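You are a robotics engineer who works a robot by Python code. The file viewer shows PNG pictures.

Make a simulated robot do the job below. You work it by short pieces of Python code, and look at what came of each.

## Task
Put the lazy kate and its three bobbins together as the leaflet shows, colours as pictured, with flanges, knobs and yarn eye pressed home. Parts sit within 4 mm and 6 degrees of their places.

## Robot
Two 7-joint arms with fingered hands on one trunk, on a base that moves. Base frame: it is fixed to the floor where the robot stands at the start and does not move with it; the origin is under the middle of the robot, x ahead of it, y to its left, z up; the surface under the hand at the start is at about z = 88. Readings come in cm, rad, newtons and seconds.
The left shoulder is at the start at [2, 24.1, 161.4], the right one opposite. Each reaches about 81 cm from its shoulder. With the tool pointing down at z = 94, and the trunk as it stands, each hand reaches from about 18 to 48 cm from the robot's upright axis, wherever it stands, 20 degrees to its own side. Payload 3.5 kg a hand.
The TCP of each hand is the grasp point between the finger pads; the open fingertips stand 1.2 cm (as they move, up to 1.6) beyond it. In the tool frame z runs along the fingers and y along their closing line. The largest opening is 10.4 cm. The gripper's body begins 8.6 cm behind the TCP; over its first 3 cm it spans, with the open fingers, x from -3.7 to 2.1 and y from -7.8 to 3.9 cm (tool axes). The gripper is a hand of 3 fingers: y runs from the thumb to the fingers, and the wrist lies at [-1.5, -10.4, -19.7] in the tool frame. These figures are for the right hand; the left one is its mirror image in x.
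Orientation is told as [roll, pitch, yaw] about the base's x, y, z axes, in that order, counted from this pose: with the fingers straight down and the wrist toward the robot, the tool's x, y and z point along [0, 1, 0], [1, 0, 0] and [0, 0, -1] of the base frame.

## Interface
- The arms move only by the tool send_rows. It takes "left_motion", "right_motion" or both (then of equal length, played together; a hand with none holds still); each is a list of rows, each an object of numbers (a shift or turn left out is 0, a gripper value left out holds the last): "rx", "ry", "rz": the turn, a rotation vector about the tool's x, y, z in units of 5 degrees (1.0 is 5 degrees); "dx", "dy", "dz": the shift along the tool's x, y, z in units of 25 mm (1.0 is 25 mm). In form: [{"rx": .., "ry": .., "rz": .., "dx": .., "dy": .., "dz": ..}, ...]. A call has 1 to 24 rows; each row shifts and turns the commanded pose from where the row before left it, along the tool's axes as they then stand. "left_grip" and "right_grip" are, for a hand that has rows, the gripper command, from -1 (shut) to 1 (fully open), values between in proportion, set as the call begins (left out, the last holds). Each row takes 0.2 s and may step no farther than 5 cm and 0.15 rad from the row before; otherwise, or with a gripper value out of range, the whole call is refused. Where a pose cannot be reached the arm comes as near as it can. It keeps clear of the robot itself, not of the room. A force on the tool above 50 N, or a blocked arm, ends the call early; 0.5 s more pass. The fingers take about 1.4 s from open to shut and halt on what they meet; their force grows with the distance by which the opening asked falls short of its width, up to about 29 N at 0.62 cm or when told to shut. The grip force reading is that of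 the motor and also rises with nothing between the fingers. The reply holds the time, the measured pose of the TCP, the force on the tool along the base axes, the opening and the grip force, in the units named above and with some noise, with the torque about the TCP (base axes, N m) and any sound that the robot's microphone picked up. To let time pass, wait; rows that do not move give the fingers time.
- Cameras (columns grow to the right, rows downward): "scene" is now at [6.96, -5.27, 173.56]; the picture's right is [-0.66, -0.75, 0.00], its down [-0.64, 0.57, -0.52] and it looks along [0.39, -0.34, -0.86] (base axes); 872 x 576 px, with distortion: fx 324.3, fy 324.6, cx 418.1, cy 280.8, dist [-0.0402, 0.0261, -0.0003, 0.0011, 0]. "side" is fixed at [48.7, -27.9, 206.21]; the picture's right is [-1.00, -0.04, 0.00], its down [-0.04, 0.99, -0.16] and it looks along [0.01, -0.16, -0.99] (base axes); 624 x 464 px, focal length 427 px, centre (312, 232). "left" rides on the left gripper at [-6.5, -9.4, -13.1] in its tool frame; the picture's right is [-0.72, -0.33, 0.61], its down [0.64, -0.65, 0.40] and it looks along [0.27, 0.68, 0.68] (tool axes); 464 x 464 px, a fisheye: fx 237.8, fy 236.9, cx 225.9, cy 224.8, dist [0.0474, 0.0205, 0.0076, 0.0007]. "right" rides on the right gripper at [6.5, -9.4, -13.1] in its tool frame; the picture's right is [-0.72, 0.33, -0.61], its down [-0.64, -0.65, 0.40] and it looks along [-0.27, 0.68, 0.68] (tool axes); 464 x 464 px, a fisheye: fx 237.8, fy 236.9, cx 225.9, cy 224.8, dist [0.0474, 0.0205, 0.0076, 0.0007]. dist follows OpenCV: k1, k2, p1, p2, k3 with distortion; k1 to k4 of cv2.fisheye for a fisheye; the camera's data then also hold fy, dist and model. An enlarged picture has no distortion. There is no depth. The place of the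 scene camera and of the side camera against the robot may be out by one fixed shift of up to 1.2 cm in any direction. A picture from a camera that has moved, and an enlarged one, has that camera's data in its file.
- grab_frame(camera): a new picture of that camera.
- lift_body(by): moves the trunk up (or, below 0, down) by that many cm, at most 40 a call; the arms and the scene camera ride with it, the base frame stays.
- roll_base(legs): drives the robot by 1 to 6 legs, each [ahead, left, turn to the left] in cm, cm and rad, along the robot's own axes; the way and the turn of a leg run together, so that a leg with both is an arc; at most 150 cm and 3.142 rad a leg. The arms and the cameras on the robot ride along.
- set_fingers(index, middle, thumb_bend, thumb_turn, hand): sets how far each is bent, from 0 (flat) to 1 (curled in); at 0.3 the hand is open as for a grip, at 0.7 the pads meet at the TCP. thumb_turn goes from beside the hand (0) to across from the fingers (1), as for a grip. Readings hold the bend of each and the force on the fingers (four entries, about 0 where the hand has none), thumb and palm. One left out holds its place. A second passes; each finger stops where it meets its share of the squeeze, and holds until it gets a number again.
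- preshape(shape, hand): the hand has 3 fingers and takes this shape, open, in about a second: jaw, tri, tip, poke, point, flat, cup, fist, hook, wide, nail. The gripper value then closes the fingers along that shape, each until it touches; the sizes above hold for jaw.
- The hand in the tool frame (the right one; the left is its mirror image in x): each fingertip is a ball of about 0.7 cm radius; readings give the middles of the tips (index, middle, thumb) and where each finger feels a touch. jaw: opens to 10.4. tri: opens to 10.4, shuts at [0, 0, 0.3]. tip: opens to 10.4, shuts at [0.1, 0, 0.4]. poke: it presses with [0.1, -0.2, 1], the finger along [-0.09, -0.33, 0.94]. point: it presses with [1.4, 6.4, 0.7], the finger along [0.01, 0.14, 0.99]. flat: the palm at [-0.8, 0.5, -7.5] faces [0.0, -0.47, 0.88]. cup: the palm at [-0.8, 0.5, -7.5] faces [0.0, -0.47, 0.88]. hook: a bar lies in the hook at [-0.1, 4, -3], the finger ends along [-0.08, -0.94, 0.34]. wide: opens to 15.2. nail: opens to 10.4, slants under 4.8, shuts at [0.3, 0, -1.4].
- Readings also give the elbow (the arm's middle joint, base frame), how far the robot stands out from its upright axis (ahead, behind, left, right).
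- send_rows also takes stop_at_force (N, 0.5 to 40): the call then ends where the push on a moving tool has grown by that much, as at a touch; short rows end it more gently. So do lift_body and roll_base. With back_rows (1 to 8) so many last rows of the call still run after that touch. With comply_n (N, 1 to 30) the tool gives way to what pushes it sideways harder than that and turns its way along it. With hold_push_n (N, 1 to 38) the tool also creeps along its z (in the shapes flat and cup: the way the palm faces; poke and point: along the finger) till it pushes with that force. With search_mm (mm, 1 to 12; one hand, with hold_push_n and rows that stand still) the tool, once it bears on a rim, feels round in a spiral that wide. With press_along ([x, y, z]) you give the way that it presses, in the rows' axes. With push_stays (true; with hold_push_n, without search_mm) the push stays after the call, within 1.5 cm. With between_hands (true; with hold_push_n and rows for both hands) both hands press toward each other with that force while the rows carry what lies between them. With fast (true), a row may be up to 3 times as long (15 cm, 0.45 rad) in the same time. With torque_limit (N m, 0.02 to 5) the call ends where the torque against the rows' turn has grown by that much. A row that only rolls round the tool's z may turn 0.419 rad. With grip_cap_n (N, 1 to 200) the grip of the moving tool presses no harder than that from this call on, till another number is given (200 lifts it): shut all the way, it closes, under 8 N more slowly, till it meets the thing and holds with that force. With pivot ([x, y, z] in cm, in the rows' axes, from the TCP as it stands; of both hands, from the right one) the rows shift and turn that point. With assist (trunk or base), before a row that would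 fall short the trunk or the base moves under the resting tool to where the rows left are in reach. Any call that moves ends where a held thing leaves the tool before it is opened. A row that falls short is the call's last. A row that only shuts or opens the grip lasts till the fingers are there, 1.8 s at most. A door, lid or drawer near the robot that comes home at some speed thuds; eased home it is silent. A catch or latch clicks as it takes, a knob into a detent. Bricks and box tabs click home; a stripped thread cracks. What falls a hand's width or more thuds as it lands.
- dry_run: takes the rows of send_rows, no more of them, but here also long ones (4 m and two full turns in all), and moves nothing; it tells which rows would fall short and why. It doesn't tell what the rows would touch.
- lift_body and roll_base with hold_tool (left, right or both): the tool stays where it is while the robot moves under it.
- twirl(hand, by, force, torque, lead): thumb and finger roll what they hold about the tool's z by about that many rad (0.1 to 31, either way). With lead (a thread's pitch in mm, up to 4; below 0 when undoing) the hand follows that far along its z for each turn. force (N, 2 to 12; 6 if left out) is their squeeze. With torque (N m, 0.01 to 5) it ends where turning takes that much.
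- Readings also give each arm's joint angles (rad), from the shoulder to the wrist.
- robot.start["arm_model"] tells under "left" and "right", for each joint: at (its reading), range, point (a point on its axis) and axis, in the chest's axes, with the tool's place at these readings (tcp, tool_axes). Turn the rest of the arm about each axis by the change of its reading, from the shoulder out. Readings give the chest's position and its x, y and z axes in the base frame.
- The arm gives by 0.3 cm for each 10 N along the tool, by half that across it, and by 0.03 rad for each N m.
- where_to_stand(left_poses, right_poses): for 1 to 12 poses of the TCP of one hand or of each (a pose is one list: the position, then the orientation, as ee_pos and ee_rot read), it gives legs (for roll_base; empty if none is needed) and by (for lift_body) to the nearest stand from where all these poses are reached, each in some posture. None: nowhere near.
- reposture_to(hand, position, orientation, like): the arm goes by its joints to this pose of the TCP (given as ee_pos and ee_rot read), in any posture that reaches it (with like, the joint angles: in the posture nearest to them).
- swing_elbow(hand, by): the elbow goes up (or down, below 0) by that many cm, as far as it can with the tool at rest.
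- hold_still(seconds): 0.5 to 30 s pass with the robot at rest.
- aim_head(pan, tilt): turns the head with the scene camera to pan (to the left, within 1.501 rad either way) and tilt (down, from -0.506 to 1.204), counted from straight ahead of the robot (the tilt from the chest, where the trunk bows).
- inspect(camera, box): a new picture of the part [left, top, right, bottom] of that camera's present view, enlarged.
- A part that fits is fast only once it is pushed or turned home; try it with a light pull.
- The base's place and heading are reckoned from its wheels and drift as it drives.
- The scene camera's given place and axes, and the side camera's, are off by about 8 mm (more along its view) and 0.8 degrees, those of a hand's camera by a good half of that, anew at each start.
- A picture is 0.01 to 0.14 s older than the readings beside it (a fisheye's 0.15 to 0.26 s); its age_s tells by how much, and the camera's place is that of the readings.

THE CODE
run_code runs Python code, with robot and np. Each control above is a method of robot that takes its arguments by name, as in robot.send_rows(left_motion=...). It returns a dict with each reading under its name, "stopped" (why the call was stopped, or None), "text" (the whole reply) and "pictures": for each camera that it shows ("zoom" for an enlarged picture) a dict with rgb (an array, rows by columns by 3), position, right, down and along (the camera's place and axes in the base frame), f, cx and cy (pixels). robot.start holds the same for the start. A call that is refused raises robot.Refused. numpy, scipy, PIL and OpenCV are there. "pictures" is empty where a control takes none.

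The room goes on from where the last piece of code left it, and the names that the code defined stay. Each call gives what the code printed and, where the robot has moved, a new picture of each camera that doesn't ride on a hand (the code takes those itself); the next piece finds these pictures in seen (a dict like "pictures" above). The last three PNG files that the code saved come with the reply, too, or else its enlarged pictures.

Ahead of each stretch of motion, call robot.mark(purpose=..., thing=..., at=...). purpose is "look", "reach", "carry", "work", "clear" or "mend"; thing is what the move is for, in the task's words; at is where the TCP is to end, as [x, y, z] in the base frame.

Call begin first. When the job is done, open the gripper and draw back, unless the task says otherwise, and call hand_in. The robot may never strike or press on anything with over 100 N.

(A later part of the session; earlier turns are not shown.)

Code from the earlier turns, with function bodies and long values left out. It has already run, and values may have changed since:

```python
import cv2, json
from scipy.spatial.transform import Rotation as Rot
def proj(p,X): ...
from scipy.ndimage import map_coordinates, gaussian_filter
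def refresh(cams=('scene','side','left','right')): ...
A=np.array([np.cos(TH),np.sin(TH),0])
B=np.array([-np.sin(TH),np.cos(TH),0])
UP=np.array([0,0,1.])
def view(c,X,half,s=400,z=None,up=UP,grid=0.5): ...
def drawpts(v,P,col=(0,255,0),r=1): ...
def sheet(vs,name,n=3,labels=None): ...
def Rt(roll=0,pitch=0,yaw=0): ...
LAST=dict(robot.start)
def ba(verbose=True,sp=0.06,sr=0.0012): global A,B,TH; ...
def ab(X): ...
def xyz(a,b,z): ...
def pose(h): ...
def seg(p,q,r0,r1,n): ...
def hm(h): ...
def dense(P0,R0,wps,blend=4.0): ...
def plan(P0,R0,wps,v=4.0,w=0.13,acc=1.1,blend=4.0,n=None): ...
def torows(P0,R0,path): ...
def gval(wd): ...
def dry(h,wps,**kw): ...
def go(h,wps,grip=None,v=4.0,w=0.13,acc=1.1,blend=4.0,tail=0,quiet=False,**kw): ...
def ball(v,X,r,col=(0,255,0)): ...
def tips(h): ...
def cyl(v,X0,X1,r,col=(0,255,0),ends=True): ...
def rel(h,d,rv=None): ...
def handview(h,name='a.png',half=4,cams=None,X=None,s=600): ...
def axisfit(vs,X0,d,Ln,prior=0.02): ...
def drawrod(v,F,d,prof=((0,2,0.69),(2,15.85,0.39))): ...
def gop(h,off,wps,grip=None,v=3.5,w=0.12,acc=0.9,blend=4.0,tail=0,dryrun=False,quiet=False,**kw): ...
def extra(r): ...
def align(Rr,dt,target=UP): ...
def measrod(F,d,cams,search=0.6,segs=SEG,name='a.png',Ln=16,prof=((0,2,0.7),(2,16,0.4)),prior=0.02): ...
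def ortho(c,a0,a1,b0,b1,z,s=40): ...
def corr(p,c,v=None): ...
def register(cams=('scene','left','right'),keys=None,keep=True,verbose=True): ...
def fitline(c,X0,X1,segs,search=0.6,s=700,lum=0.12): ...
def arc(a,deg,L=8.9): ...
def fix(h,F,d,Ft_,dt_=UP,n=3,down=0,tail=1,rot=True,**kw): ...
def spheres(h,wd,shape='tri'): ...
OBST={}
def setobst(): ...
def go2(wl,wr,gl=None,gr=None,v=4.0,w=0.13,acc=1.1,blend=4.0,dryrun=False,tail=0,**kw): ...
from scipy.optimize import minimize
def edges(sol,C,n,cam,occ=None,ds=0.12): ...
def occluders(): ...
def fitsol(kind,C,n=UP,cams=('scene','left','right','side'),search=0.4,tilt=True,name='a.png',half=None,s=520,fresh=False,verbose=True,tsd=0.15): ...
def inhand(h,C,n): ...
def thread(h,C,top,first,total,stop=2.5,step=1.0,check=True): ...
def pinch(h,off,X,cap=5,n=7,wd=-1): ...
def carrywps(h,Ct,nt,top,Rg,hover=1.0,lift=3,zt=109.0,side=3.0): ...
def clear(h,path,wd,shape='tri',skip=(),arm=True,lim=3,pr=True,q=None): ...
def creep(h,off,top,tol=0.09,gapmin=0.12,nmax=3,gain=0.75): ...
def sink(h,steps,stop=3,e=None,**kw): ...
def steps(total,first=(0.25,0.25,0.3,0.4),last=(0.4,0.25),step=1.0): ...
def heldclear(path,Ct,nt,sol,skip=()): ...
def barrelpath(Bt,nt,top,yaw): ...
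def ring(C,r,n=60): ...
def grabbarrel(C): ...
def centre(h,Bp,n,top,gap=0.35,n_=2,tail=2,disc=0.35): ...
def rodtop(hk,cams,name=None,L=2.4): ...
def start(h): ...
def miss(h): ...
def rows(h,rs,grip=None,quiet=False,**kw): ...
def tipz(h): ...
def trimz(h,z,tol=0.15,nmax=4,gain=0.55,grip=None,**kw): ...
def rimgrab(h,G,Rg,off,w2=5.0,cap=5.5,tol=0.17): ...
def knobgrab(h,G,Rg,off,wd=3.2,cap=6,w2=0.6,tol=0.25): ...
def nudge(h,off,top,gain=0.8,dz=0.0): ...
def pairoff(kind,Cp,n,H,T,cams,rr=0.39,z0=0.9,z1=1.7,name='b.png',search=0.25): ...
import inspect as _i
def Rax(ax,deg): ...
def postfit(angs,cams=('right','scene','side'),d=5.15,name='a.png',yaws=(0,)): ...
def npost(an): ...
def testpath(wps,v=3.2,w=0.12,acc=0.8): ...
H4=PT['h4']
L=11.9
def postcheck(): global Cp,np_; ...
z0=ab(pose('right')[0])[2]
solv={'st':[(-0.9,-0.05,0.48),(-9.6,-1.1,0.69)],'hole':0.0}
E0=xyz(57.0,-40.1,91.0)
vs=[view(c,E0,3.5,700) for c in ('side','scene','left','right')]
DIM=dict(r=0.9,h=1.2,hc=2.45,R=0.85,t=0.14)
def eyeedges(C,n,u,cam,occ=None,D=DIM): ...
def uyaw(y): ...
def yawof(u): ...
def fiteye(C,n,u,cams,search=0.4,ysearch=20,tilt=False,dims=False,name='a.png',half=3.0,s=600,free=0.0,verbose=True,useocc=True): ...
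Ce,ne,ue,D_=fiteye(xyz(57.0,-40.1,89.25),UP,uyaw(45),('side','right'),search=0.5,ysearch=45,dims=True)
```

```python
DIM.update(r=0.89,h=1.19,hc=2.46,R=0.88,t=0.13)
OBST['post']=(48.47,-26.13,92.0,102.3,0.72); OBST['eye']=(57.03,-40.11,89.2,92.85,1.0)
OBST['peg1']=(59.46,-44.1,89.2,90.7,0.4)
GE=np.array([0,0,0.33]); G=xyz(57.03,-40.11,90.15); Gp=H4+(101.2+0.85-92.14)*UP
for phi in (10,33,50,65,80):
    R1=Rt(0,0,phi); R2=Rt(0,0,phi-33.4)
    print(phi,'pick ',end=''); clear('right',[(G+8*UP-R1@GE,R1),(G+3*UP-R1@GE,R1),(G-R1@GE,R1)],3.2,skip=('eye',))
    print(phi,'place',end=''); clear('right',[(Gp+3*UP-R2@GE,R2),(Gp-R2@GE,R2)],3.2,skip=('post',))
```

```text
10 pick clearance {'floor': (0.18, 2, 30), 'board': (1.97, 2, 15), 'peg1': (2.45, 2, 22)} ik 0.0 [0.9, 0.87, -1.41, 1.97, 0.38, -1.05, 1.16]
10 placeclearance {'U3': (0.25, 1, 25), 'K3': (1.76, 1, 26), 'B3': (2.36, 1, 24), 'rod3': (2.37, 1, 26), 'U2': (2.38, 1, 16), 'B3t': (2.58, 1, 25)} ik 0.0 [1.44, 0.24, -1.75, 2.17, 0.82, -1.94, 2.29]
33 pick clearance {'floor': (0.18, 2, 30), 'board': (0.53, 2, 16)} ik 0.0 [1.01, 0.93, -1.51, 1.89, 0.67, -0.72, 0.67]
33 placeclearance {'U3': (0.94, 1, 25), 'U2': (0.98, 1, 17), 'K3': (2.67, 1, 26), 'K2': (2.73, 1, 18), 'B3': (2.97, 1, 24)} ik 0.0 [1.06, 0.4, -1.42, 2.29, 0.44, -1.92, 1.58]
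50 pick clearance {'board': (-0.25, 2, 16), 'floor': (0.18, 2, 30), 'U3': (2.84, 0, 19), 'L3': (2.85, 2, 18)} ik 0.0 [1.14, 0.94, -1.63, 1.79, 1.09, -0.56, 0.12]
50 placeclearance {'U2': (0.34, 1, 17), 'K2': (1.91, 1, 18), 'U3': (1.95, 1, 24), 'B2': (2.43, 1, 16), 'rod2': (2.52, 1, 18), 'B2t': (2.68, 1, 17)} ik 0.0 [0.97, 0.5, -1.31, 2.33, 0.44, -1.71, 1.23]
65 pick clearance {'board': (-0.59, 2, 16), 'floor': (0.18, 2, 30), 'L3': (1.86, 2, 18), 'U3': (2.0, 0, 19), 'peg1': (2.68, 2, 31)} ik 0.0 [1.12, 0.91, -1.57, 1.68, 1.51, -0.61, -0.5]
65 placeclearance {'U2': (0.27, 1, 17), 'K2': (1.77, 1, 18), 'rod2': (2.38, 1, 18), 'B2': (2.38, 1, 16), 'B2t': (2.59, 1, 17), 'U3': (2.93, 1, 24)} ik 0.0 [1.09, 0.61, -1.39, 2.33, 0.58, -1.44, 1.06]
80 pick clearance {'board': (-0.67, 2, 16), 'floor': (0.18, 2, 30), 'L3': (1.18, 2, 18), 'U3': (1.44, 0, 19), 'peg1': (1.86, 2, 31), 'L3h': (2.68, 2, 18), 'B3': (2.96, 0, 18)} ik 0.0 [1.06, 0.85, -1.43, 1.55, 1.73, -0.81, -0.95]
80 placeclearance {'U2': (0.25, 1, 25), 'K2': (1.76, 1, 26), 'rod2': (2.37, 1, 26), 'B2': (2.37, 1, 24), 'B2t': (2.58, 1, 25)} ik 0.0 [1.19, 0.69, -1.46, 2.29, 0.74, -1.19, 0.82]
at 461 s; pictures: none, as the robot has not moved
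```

```python
for phi in (25,135,145,155,165):
    R1=Rt(0,0,phi); R2=Rt(0,0,phi-33.4)
    q0=None if phi<90 else np.array([1.2,0.6,-1.5,1.3,1.9,-1.2,-1.8])
    print(phi,'pick ',end=''); clear('right',[(G+8*UP-R1@GE,R1),(G+3*UP-R1@GE,R1),(G-R1@GE,R1)],3.0,skip=('eye',),q=q0)
    print(phi,'place',end=''); clear('right',[(Gp+3*UP-R2@GE,R2),(Gp-R2@GE,R2)],3.0,skip=('post',))
print(np.round(spheres('right',3.0,'tri'),1).tolist())
```

```text
25 pick clearance {'floor': (0.18, 2, 30), 'board': (1.04, 2, 16)} ik 0.0 [0.96, 0.92, -1.47, 1.93, 0.54, -0.83, 0.87]
25 placeclearance {'U3': (0.64, 1, 25), 'U2': (1.45, 1, 17), 'K3': (2.27, 1, 26), 'B3': (2.71, 1, 24), 'rod3': (2.88, 1, 26)} ik 0.0 [1.24, 0.36, -1.58, 2.25, 0.58, -1.93, 1.87]
135 pick clearance {'board': (-0.02, 2, 24), 'floor': (0.18, 2, 30), 'peg1': (0.61, 2, 31), 'L3': (1.49, 2, 26), 'U3': (1.68, 0, 27), 'L3h': (2.99, 2, 26)} ik 0.0 [1.21, 0.51, -1.53, 1.04, 1.96, -1.44, -1.95]
135 placeclearance {'U3': (1.61, 1, 33), 'U2': (2.48, 1, 24), 'K3': (2.98, 1, 35)} ik 0.0 [1.31, 0.66, -1.48, 1.93, 1.65, -1.01, -0.62]
145 pick clearance {'floor': (0.18, 2, 30), 'board': (0.37, 2, 24), 'peg1': (1.0, 2, 31), 'L3': (2.0, 2, 26), 'U3': (2.11, 0, 27)} ik 0.0 [1.23, 0.45, -1.56, 0.97, 1.94, -1.53, -2.09]
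145 placeclearance {'U3': (1.02, 1, 33), 'K3': (2.23, 1, 35)} ik 0.0 [1.28, 0.61, -1.43, 1.85, 1.74, -1.12, -0.83]
155 pick clearance {'floor': (0.18, 2, 30), 'board': (0.85, 2, 24), 'peg1': (1.47, 2, 31), 'U3': (2.22, 1, 6), 'L3': (2.64, 2, 26)} ik 0.0 [1.24, 0.39, -1.58, 0.9, 1.91, -1.61, -2.24]
155 placeclearance {'U3': (0.56, 1, 33), 'K3': (1.58, 1, 35), 'rod3': (2.4, 1, 35), 'B3': (2.71, 1, 32), 'B3t': (2.88, 1, 33)} ik 0.0 [1.27, 0.55, -1.4, 1.77, 1.8, -1.24, -1.02]
165 pick clearance {'floor': (0.18, 2, 30), 'board': (1.39, 2, 24), 'peg1': (2.0, 2, 31), 'U3': (2.38, 1, 6)} ik 0.0 [1.26, 0.33, -1.62, 0.85, 1.87, -1.68, -2.38]
165 placeclearance {'U3': (0.28, 1, 33), 'K3': (1.13, 1, 35), 'rod3': (1.97, 1, 35), 'B3': (2.43, 1, 32), 'B3t': (2.55, 1, 33)} ik 0.0 [1.26, 0.49, -1.37, 1.69, 1.84, -1.36, -1.19]
[[-1.5, -10.4, -19.7, 5.2], [-1.4, -8.3, -17.0, 4.7], [-1.3, -6.2, -14.2, 4.2], [-1.2, -4.0, -12.0, 3.3], [-1.1, -2.2, -11.0, 3.1], [-0.9, -0.3, -10.0, 2.8], [-0.8, 1.5, -9.0, 2.6], [0.0, -4.8, -10.0, 2.3], [0.0, -4.4, -7.5, 2.0], [0.0, -4.0, -5.0, 1.6], [6.9, -10.4, -14.1, 2.6], [6.9, -10.4, -14.1, 1.2], [4.4, -9.2, -15.0, 1.2], [2.0, -8.0, -16.0, 1.2], [0.8, 2.2, 0.4, 0.7], [0.8, 2.9, -0.5, 0.8], [0.8, 3.6, -1.3, 0.8], [0.8, 4.0, -2.4, 0.9], [0.8, 4.2, -3.6, 0.9], [0.8, 3.8, -5.0, 1.0], [0.8, 3.4, -6.4, 1.1], [0.8, 3.0, -7.8, 1.2], [-0.8, 2.2, 0.4, 0.7], [-0.8, 2.9, -0.5, 0.8], [-0.8, 3.6, -1.3, 0.8], [-0.8, 4.0, -2.4, 0.9], [-0.8, 4.2, -3.6, 0.9], [-0.8, 3.8, -5.0, 1.0], [-0.8, 3.4, -6.4, 1.1], [-0.8, 3.0, -7.8, 1.2], [0.0, -2.3, 0.3, 0.8], [0.0, -3.1, -0.7, 0.9], [0.0, -3.9, -1.6, 1.0], [0.0, -4.1, -2.7, 1.1], [0.0, -4.4, -3.9, 1.2], [0.0, -4.7, -5.0, 1.4]]
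at 461 s; pictures: none, as the robot has not moved
```

```python
R1=Rt(-5,0,152)
P0,R0=pose('right'); c0=P0+R0@GE; back=-R0[:,2].copy(); back[2]=0; back/=np.linalg.norm(back); print(ab(c0),back@np.c_[A,B])
wps=[(c0+3.6*back+1.5*UP,R0,2.0),(xyz(47,-40,99.5),Rt(-20,0,130),5),(G+6*UP-0.8*B,R1,2.5),(G+2.7*UP,R1,0)]
path=gop('right',GE,wps,dryrun=True,v=3.2,w=0.13,acc=0.8)
clear('right',path,3.0); clear('right',path[2:],3.0)
clear('right',[(G-R1@GE,R1)],3.0,skip=('eye',))
for p,r in path: print(ab(p+r@GE))
```

```text
[ 48.442 -26.391  96.434] [-0.97  -0.245]
14 rows every row is in reach
clearance {'post': (0.43, 0, 22), 'eye': (0.5, 13, 30), 'board': (1.66, 13, 22), 'peg1': (2.54, 13, 30), 'L3': (2.86, 13, 24), 'floor': (2.86, 13, 14), 'U3': (2.88, 13, 6)} ik 0.0 [1.37, 0.5, -1.75, 1.08, 2.11, -1.47, -2.22]
clearance {'eye': (0.5, 11, 30), 'board': (1.66, 11, 22), 'post': (1.69, 0, 22), 'peg1': (2.54, 11, 30), 'L3': (2.86, 11, 24), 'floor': (2.86, 11, 14), 'U3': (2.88, 11, 6)} ik 0.0 [1.37, 0.5, -1.76, 1.08, 2.12, -1.47, -2.22]
clearance {'floor': (0.16, 0, 14), 'board': (0.82, 0, 24), 'peg1': (1.25, 0, 31), 'L3': (2.77, 0, 26)} ik 0.0 [1.11, 0.45, -1.31, 0.99, 1.75, -1.64, -2.21]
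[ 48.049 -26.653  96.548]
[ 46.979 -26.867  97.027]
[ 45.467 -27.678  97.8  ]
[ 45.43  -30.244  98.3  ]
[ 45.9   -33.162  98.659]
[ 46.423 -36.072  98.998]
[ 47.596 -38.456  99.014]
[ 49.446 -39.859  98.618]
[ 51.84  -40.439  97.884]
[ 54.455 -40.676  97.01 ]
[ 56.562 -40.744  95.797]
[ 57.03  -40.426  94.152]
[ 57.03  -40.18   93.139]
[ 57.03 -40.11  92.85]
at 461 s; pictures: scene, side
```

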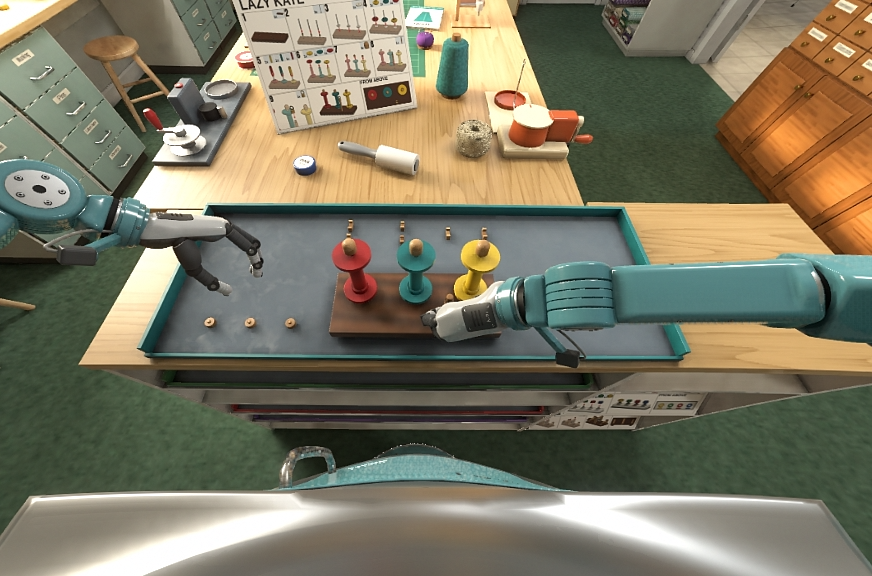

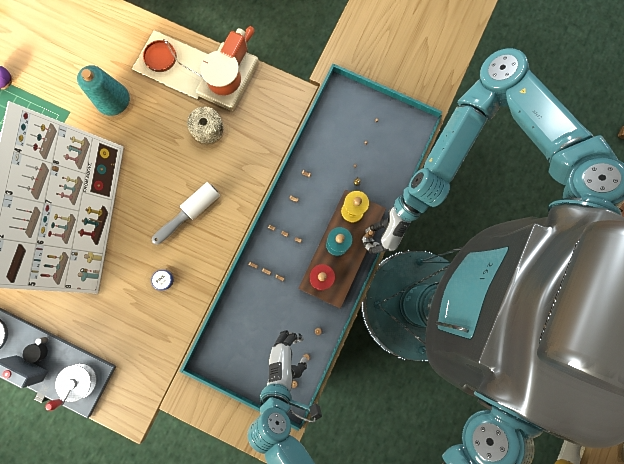

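```python
wps=[(c0+4.6*back+1.8*UP,R0,2.0),(xyz(46.5,-40,99.5),Rt(-20,0,130),5),(G+6.5*UP-0.8*B,R1,2.5),(G+3.0*UP,R1,0)]
robot.mark(purpose='clear',thing='post',at=(P0+4.6*back+1.8*UP).tolist())
rows('right',[{}]*2,grip=gval(3.1),quiet=True); print(LAST['right_gripper_width'],LAST['right_finger forces'])
assert LAST['right_gripper_width']>2.4
robot.mark(purpose='reach',thing='yarn eye',at=(G-R1@GE).tolist())
r=gop('right',GE,wps,v=3.2,w=0.13,acc=0.8,tail=2)
refresh(('right','scene','left','side'))
Cp,np_,vs=fitsol(solv,H4+(L-1.9)*UP,UP,cams=('left','side','scene'),tilt=True,search=0.4,name='b.png',half=6.0,s=560)
Ce2,ne,ue2,_=fiteye(Ce,UP,ue,('right','scene'),search=0.3,ysearch=10)
Ch,_,uh,_=fiteye(Ce,UP,ue,('right',),search=0.2,ysearch=10,name=None)
```

```text
3.13 [0.0, 0.0, 0.0, 0.0, 0.0, 0.0]
16 rows; miss [ 0.163 -0.036 -0.152] [ 0.23 -0.01  0.36]
t 466.0 stopped: None
  right pos [ 57.18  -40.172  93.326] rpy [ -5.2  -0.2 152.4] F [0.5, 0.6, 0.6] w 3.13 gf 0.0 q [1.443, 0.487, -1.89, 1.077, 2.227, -1.429, -2.262] elb [ 44. -57. 125.]
   tips [[0.94, 2.19, 0.39], [-0.92, 2.2, 0.22], [-0.02, -2.36, 0.27]] ff [0.1, 0.0, 0.0, 0.0, 0.0, 0.0] touch None
 C [ 48.62  -26.172 102.057] tilt deg [ 0.9 -0.3] score 0.18 [('left', 306), ('side', 315), ('scene', 306)]
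eye foot [ 57.074 -40.199  89.246] tilt [0. 0.] ring yaw 33.6 score 0.253 
eye foot [ 57.171 -40.419  89.575] tilt [0. 0.] ring yaw 33.7 score 0.26
at 466 s; pictures: scene, side, b.png, a.png
```

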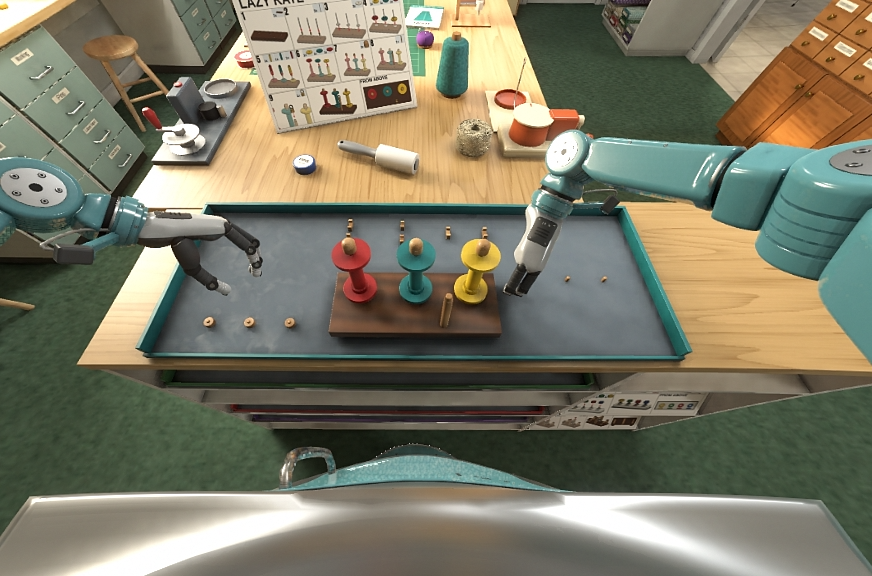

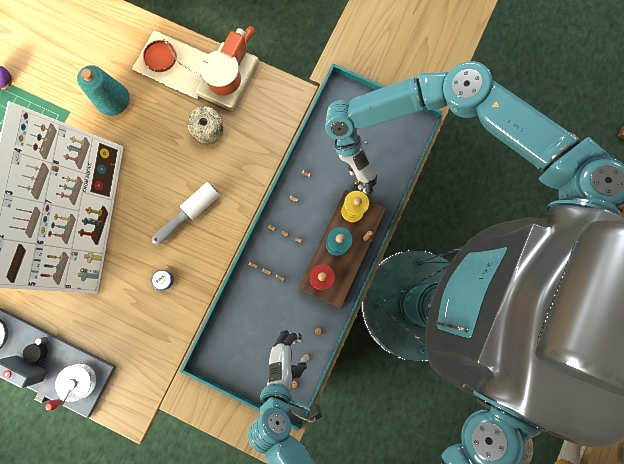

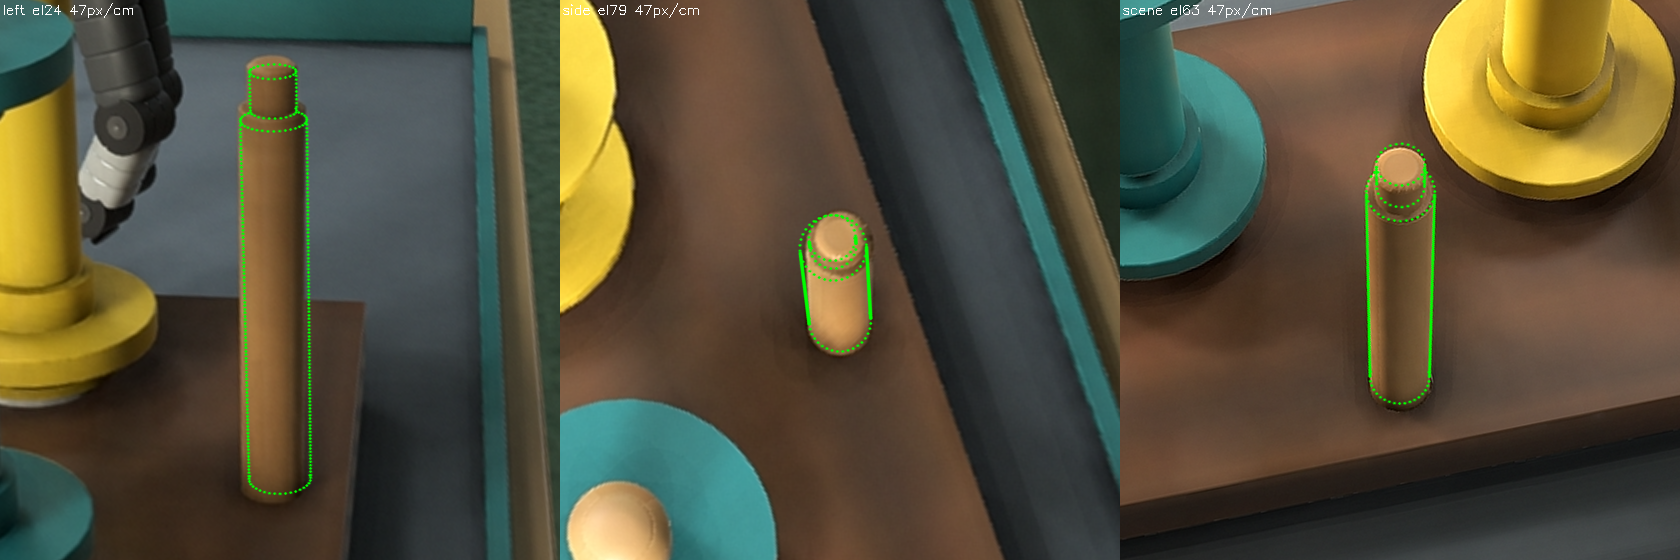

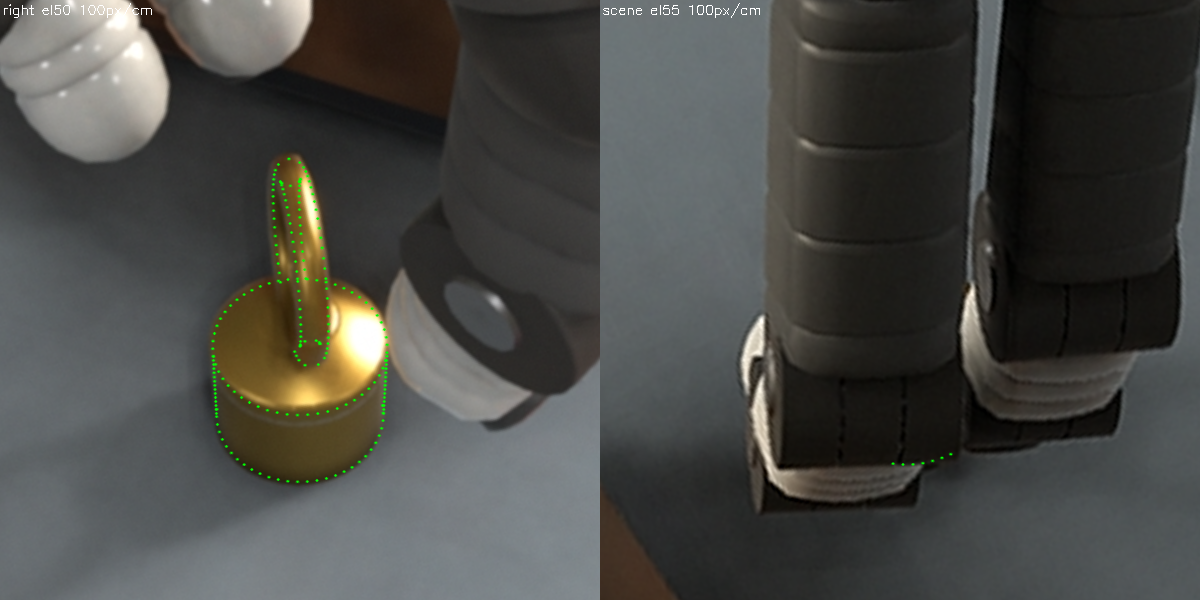

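```python
GE=np.array([0,0.12,0.33]); G=xyz(57.08,-40.21,90.18)
ok=knobgrab('right',G,R1,GE,wd=3.1,cap=6,w2=0.6,tol=0.15); print(ok)
refresh(('right','scene','left','side'))
Ch,nh,uh,_=fiteye(xyz(57.08,-40.21,89.28),UP,ue,('right',),search=0.2,ysearch=15,name='a.png')
```

```text
   >> stopped in row 8 (right hand): the force on the tool changed by as much as was asked; the commanded pose now lies on the row's line, as far along as the tool got
tips [ 57.215 -40.291  90.16 ] want [ 57.08 -40.21  90.18]
t 469.9 stopped: None
  right pos [ 57.141 -40.286  90.446] rpy [ -5.2  -0.2 152.4] F [0.1, -0.7, -0.7] w 1.39 gf 4.3 q [1.389, 0.445, -1.909, 0.988, 2.229, -1.407, -2.321] elb [ 44. -56. 123.]
   tips [[0.9, 1.26, 0.37], [-0.87, 1.37, 0.35], [-0.02, -1.25, 0.3]] ff [2.0, 1.2, 0.1, 0.1, 2.9, 0.0] tq [-0.01, 0.01, 0.03]
[array([ 55.624, -40.465,  90.001]), array([ 56.343, -38.854,  90.18 ]), array([ 58.27 , -40.824,  90.146])]
True
eye foot [ 57.041 -40.751  89.967] tilt [0. 0.] ring yaw 52.4 score 0.214
at 470 s; pictures: scene, side, a.png
```

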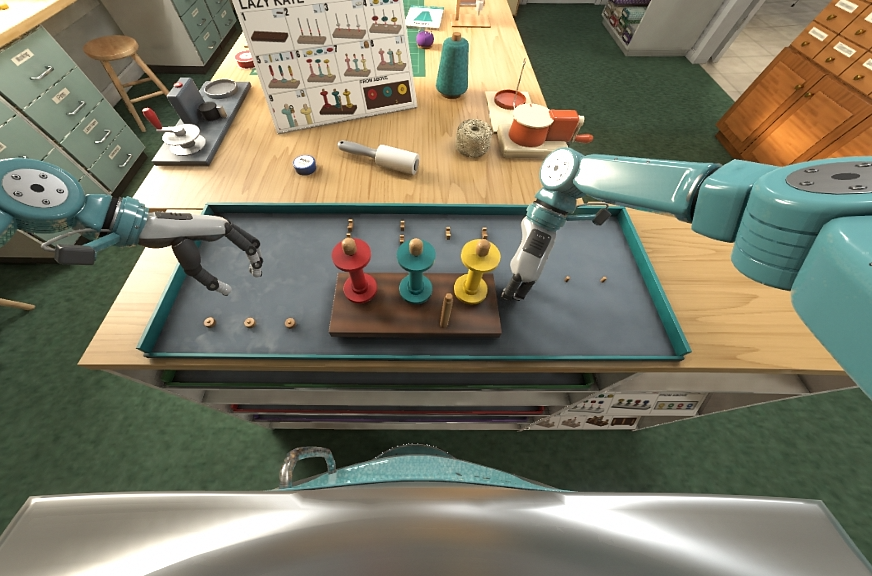

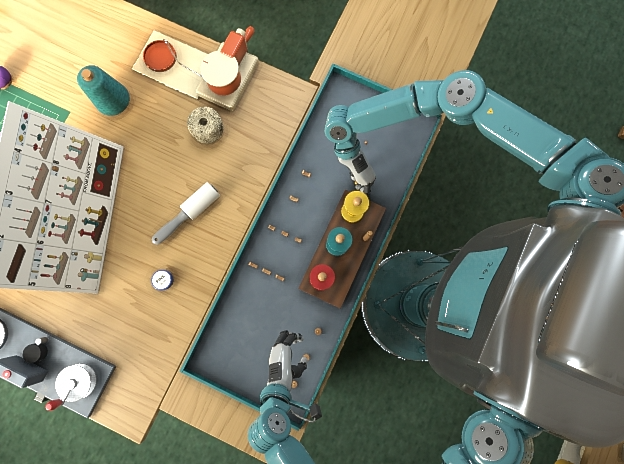

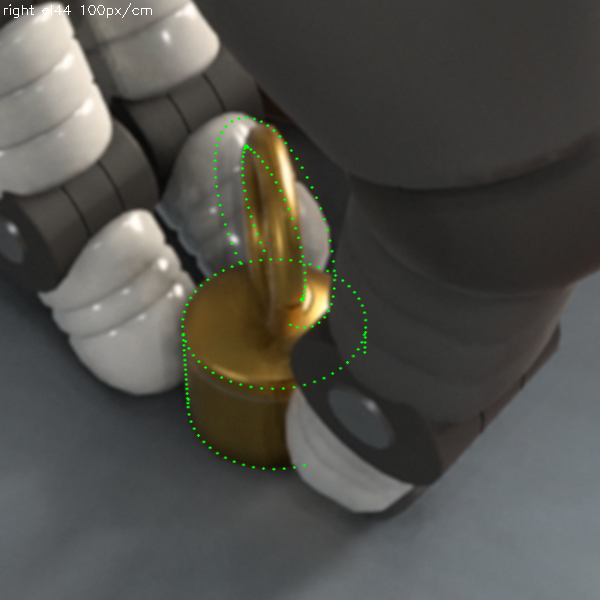

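```python
def tipcentre(h,n=UP):
    T=np.array(tips(h)); m=T.mean(0); e1=np.cross(n,B); e1/=np.linalg.norm(e1); e2=np.cross(n,e1); p=np.c_[(T-m)@e1,(T-m)@e2]
    s=np.linalg.solve(np.c_[2*p,np.ones(3)],(p**2).sum(1)); return m+s[0]*e1+s[1]*e2, np.sqrt(s[2]+s[0]**2+s[1]**2)
c,rr=tipcentre('right'); print(ab(c),rr)
src=_i.getsource(fiteye)
src=src.replace("free=0.0,","free=0.0,psd=None,tsd=None,").replace("    occ=occluders() if useocc else None;","    Cin=C+0.85*n; nin=n.copy(); occ=occluders() if useocc else None;")
src=src.replace("for v,p in zip(vs,pre) if len(p[0]))/N","for v,p in zip(vs,pre) if len(p[0]))/N+(0.003*np.sum((M+x[:3]+Rm@(C+0.85*n-M)-Cin)**2)/psd**2 if psd else 0)+(0.003*np.sum((Rm@n-nin)**2)/tsd**2 if tsd else 0)")
exec(src)
C0=xyz(ab(c)[0],ab(c)[1],89.3)
for y0 in (34,40):
    Ch,nh,uh,_=fiteye(C0,UP,uyaw(y0),('right',),search=0.07,ysearch=0,name='a.png',psd=0.1,tilt=True,tsd=0.06)
```

```text
[ 57.017 -40.122  90.109] 1.4355127699375003
eye foot [ 56.802 -40.278  89.302] tilt [1.9 3.1] ring yaw 44.2 score 0.209 
eye foot [ 56.798 -40.27   89.294] tilt [1.9 3. ] ring yaw 44.2 score 0.21
at 470 s; pictures: a.png
```

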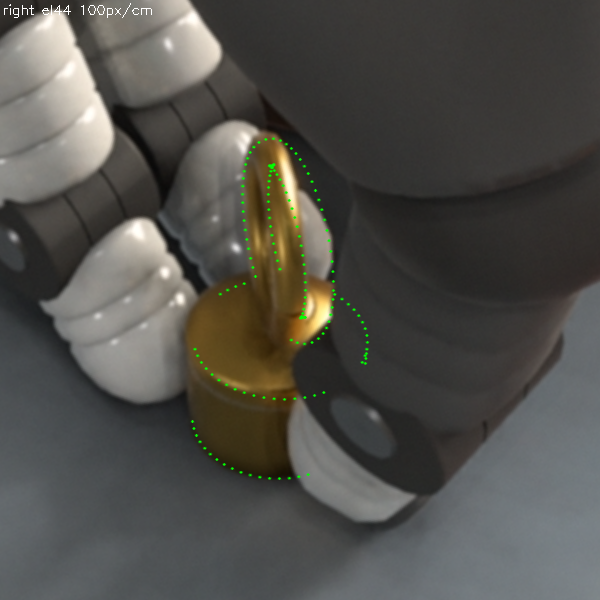

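```python
OBST.pop('eye',None)
src=src.replace("im=np.concatenate([2.0*(lg-m),0.7*m],2)","im=np.concatenate([3.0*(lg-m),lum*m],2)").replace("free=0.0,","free=0.0,lum=0.15,"); exec(src)
Ch,nh,uh,_=fiteye(C0,UP,uyaw(34),('right',),search=0.07,ysearch=0,name='a.png',psd=0.15,tilt=True,tsd=0.06)
P0,R0=pose('right'); Fe=R0.T@(xyz(56.95,-40.17,89.3)-P0); net=R0.T@UP; uet=R0.T@uyaw(33.6); print(Fe)
R2=Rax(UP,-33.6)@R0; PTOP=H4+(102.2-92.14)*UP; f0=P0+R0@Fe
wps=[(f0+5*UP,R0,2.5),(xyz(48.5,-38,102.5),Rax(UP,-22)@R0,4),(PTOP+2.2*UP-1.0*B-0.5*A,R2,1.2),(PTOP+0.8*UP,R2,0)]
path=gop('right',Fe,wps,dryrun=True,v=3.2,w=0.12,acc=0.7)
clear('right',path,1.5); heldclear(path,Fe,net,{'st':[(0,1.2,0.9),(1.2,3.5,1.0)]})
for p,r in path: print(ab(p+r@Fe))
```

```text
eye foot [ 56.769 -40.28   89.332] tilt [3.3 2. ] ring yaw 44.2 score 0.242 
[0.089 0.22  1.144]
14 rows every row is in reach
clearance {'floor': (0.52, 0, 14), 'post': (0.92, 13, 14), 'board': (1.31, 0, 24), 'peg1': (1.52, 0, 31), 'U3': (1.67, 13, 32), 'K3': (2.53, 13, 34)} ik 0.0 [1.74, 0.59, -1.94, 1.89, 2.12, -0.79, -1.13]
held {'floor': (0.49, 0), 'post': (0.7, 13), 'U3': (2.77, 9)}
[ 56.95  -40.17   89.693]
[ 56.95  -40.17   90.742]
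[ 56.919 -40.162  92.446]
[ 56.227 -39.984  94.676]
[ 54.285 -39.486  96.886]
[ 52.17  -38.942  98.939]
[ 50.112 -38.185 100.965]
[ 48.674 -36.175 102.572]
[ 48.27  -33.32  103.318]
[ 48.131 -30.481 103.814]
[ 48.024 -28.288 104.196]
[ 48.143 -26.808 103.904]
[ 48.393 -26.272 103.205]
[ 48.467 -26.125 103.   ]
at 470 s; pictures: scene, side, a.png
```

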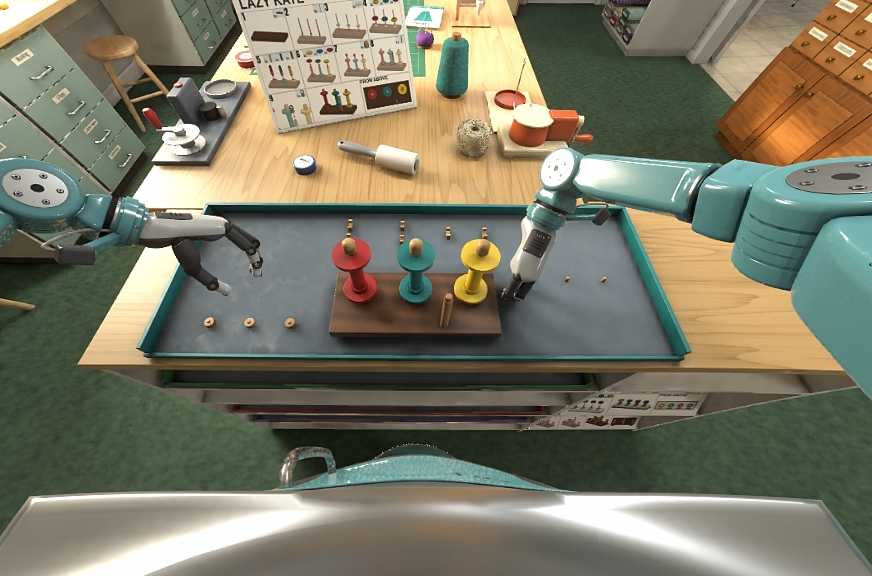

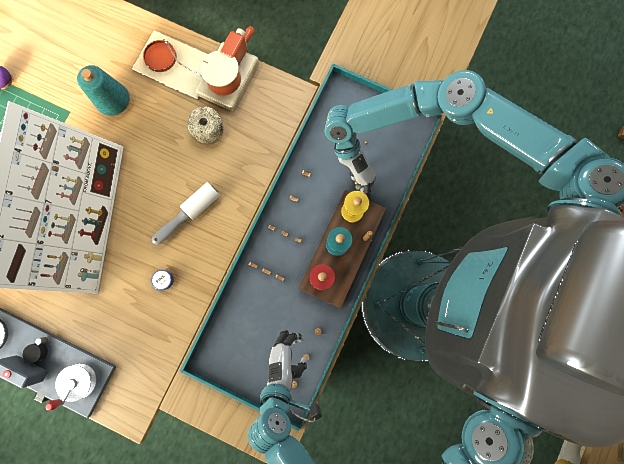

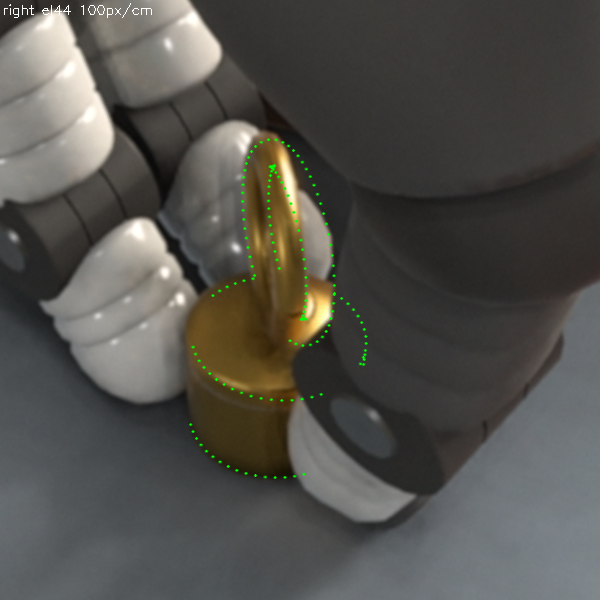

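```python
robot.mark(purpose='carry',thing='yarn eye',at=(PTOP+0.8*UP-R2@Fe).tolist())
r=gop('right',Fe,wps,v=3.2,w=0.12,acc=0.7,tail=2)
refresh(('right','scene','left','side'))
P,Rr=pose('right')
vs=[view(c,PTOP+1.5*UP,3.2,600) for c in ('right','scene','left','side')]
for v in vs: drawpts(v,eyeedges(P+Rr@Fe,Rr@net,Rr@uet,v['position'],occluders(),DIM)[0])
sheet(vs,'a.png',2)
```

```text
16 rows; miss [0.05  0.062 0.13 ] [0.27 0.14 0.03]
t 473.2 stopped: None
  right pos [ 48.612 -26.266 104.276] rpy [ -5.   -0.5 118.8] F [-0.1, 0.1, -0.6] w 1.14 gf 4.5 q [1.709, 0.592, -1.92, 1.881, 2.103, -0.803, -1.126] elb [ 43. -60. 132.]
   tips [[0.9, 1.26, 0.37], [-0.79, 1.4, 0.44], [-0.02, -1.25, 0.3]] ff [1.9, 1.5, 0.0, 0.0, 3.2, 0.0] touch [[0.59, 0.9, 0.33], [-0.44, 0.87, 0.32], [0.09, -0.63, 0.18]]
at 473 s; pictures: scene, side, a.png
```

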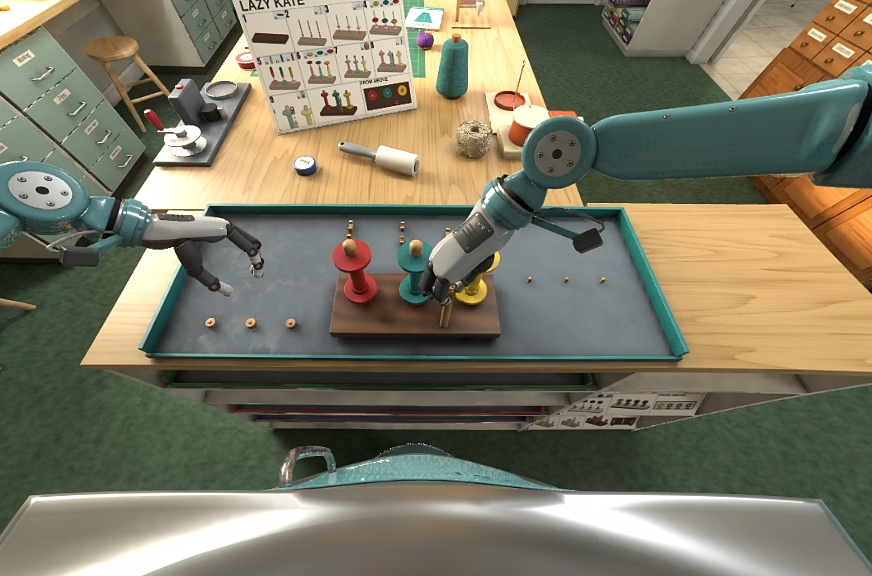

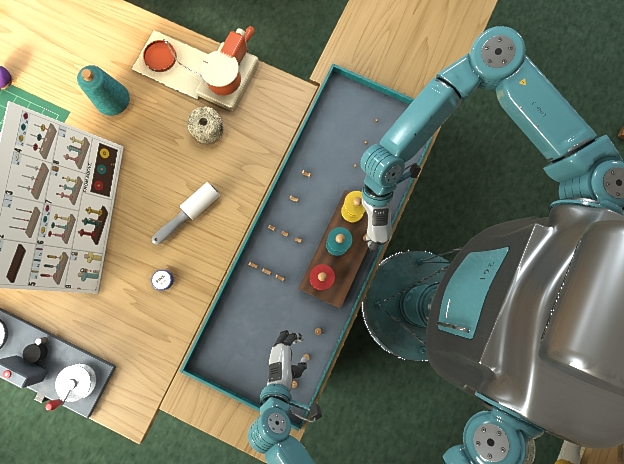

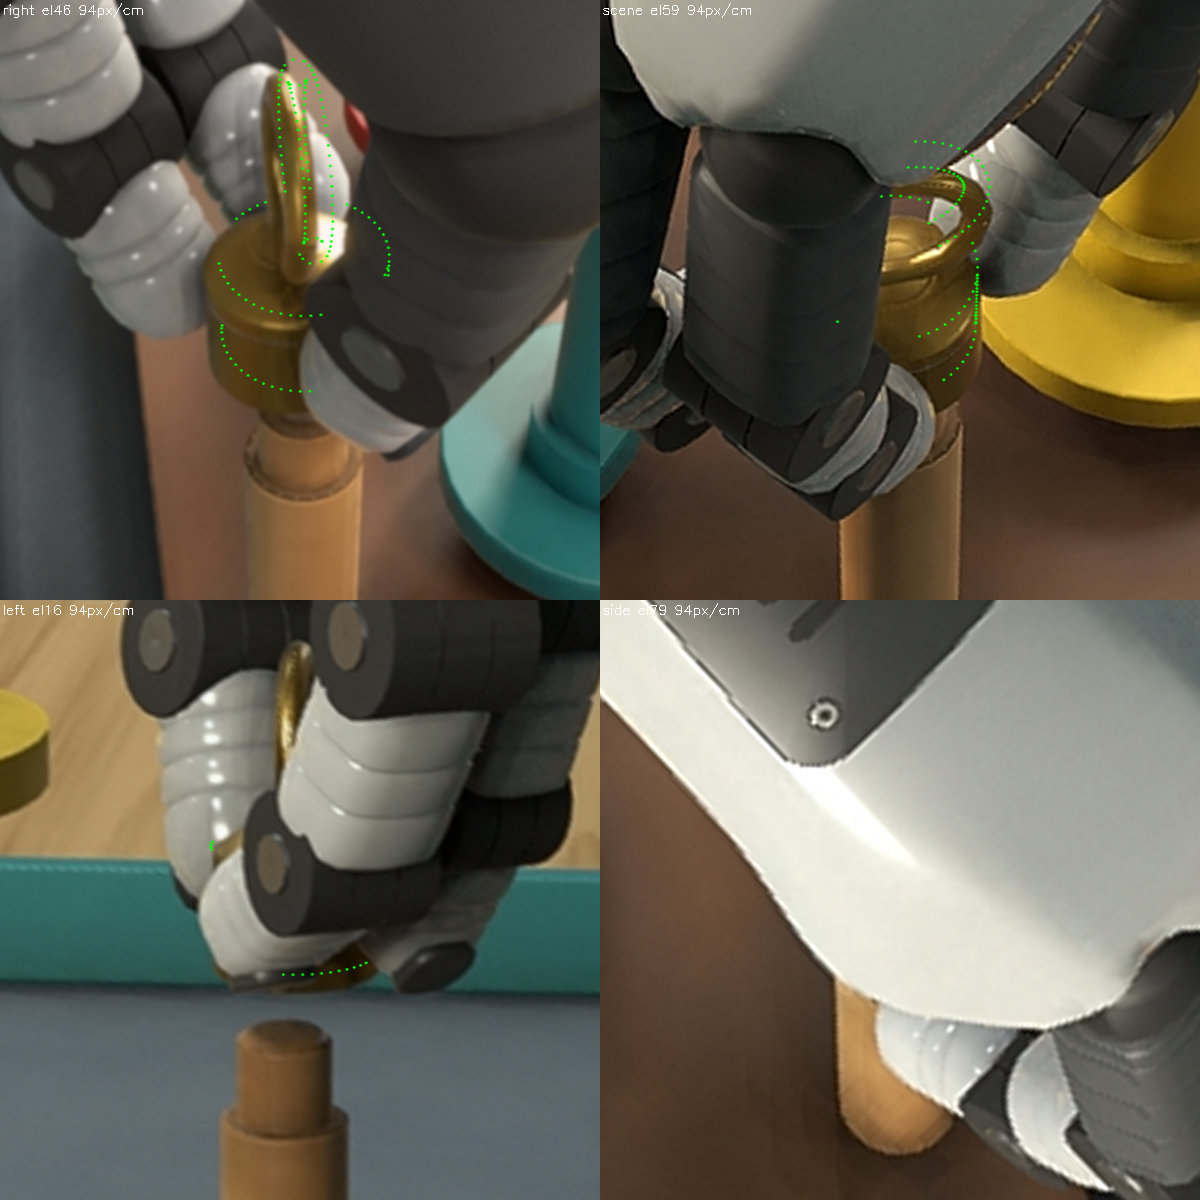

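```python
def eyemask(v,C,n,u,D=DIM,ss=2):
    s=v['rgb'].shape[0]; m=np.zeros((s*ss,s*ss),np.uint8); w=np.cross(n,u); t=np.linspace(0,6.283,48,endpoint=False); rad=np.outer(np.cos(t),u)+np.outer(np.sin(t),w)
    X=np.vstack([C+0.02*n+D['r']*rad,C+D['h']*n+D['r']*rad,C+1.5*n+0.45*rad]); cv2.fillConvexPoly(m,cv2.convexHull(np.round((proj(v,X)+0.5)*ss*16-8).astype(np.int32)),255,shift=4)
    th=np.linspace(0,6.283,120,endpoint=False); c=C+D['hc']*n+D['R']*(np.outer(np.cos(th),u)+np.outer(np.sin(th),n))
    for p,d in zip(proj(v,c),(c-v['position'])@v['along']): cv2.circle(m,tuple(np.round((p+0.5)*ss*16-8).astype(int).tolist()),int(D['t']*v['f']/d*ss*16),255,-1,shift=4)
    return cv2.resize(m,(s,s),interpolation=cv2.INTER_AREA)/255.
def outline(v,C,n,u,col=(0,255,0)):
    m=(eyemask(v,C,n,u)>0.5).astype(np.uint8); cs,_=cv2.findContours(m,cv2.RETR_LIST,cv2.CHAIN_APPROX_NONE); im=v['rgb']
    for c in cs:
        for p in c[::5,0]: cv2.circle(im,tuple(int(x) for x in p),1,col,-1)
def eyeviews(X,cams,half=2.6,s=560):
    vs=[view(c,X,half,s) for c in cams]
    for v in vs:
        f=v['rgb'].astype(float); v['y']=np.clip((np.log(0.35*f[...,0]+0.65*f[...,1]+12)-np.log(f[...,2]+12)),0,0.8); v['raw']=v['rgb'].copy()
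    return vs
vs=eyeviews(PTOP+2.2*UP,('right','scene','left'))
from PIL import Image
Image.fromarray(np.vstack([np.hstack([v['rgb'] for v in vs]),np.hstack([np.repeat((v['y']/0.8*255).astype(np.uint8)[...,None],3,2) for v in vs])])).save('a.png')
for v in vs: print(v['cam'],ab(v['position']),(v['right']@np.c_[A,B]).round(3))
```

```text
right [ 46.601 -38.209 116.348] [ 0.988 -0.153]
scene [ 24.629 -21.048 144.79 ] [-0.208 -0.978]
left [ 45.359  13.565 115.435] [-0.997 -0.078]
at 473 s; pictures: a.png
```

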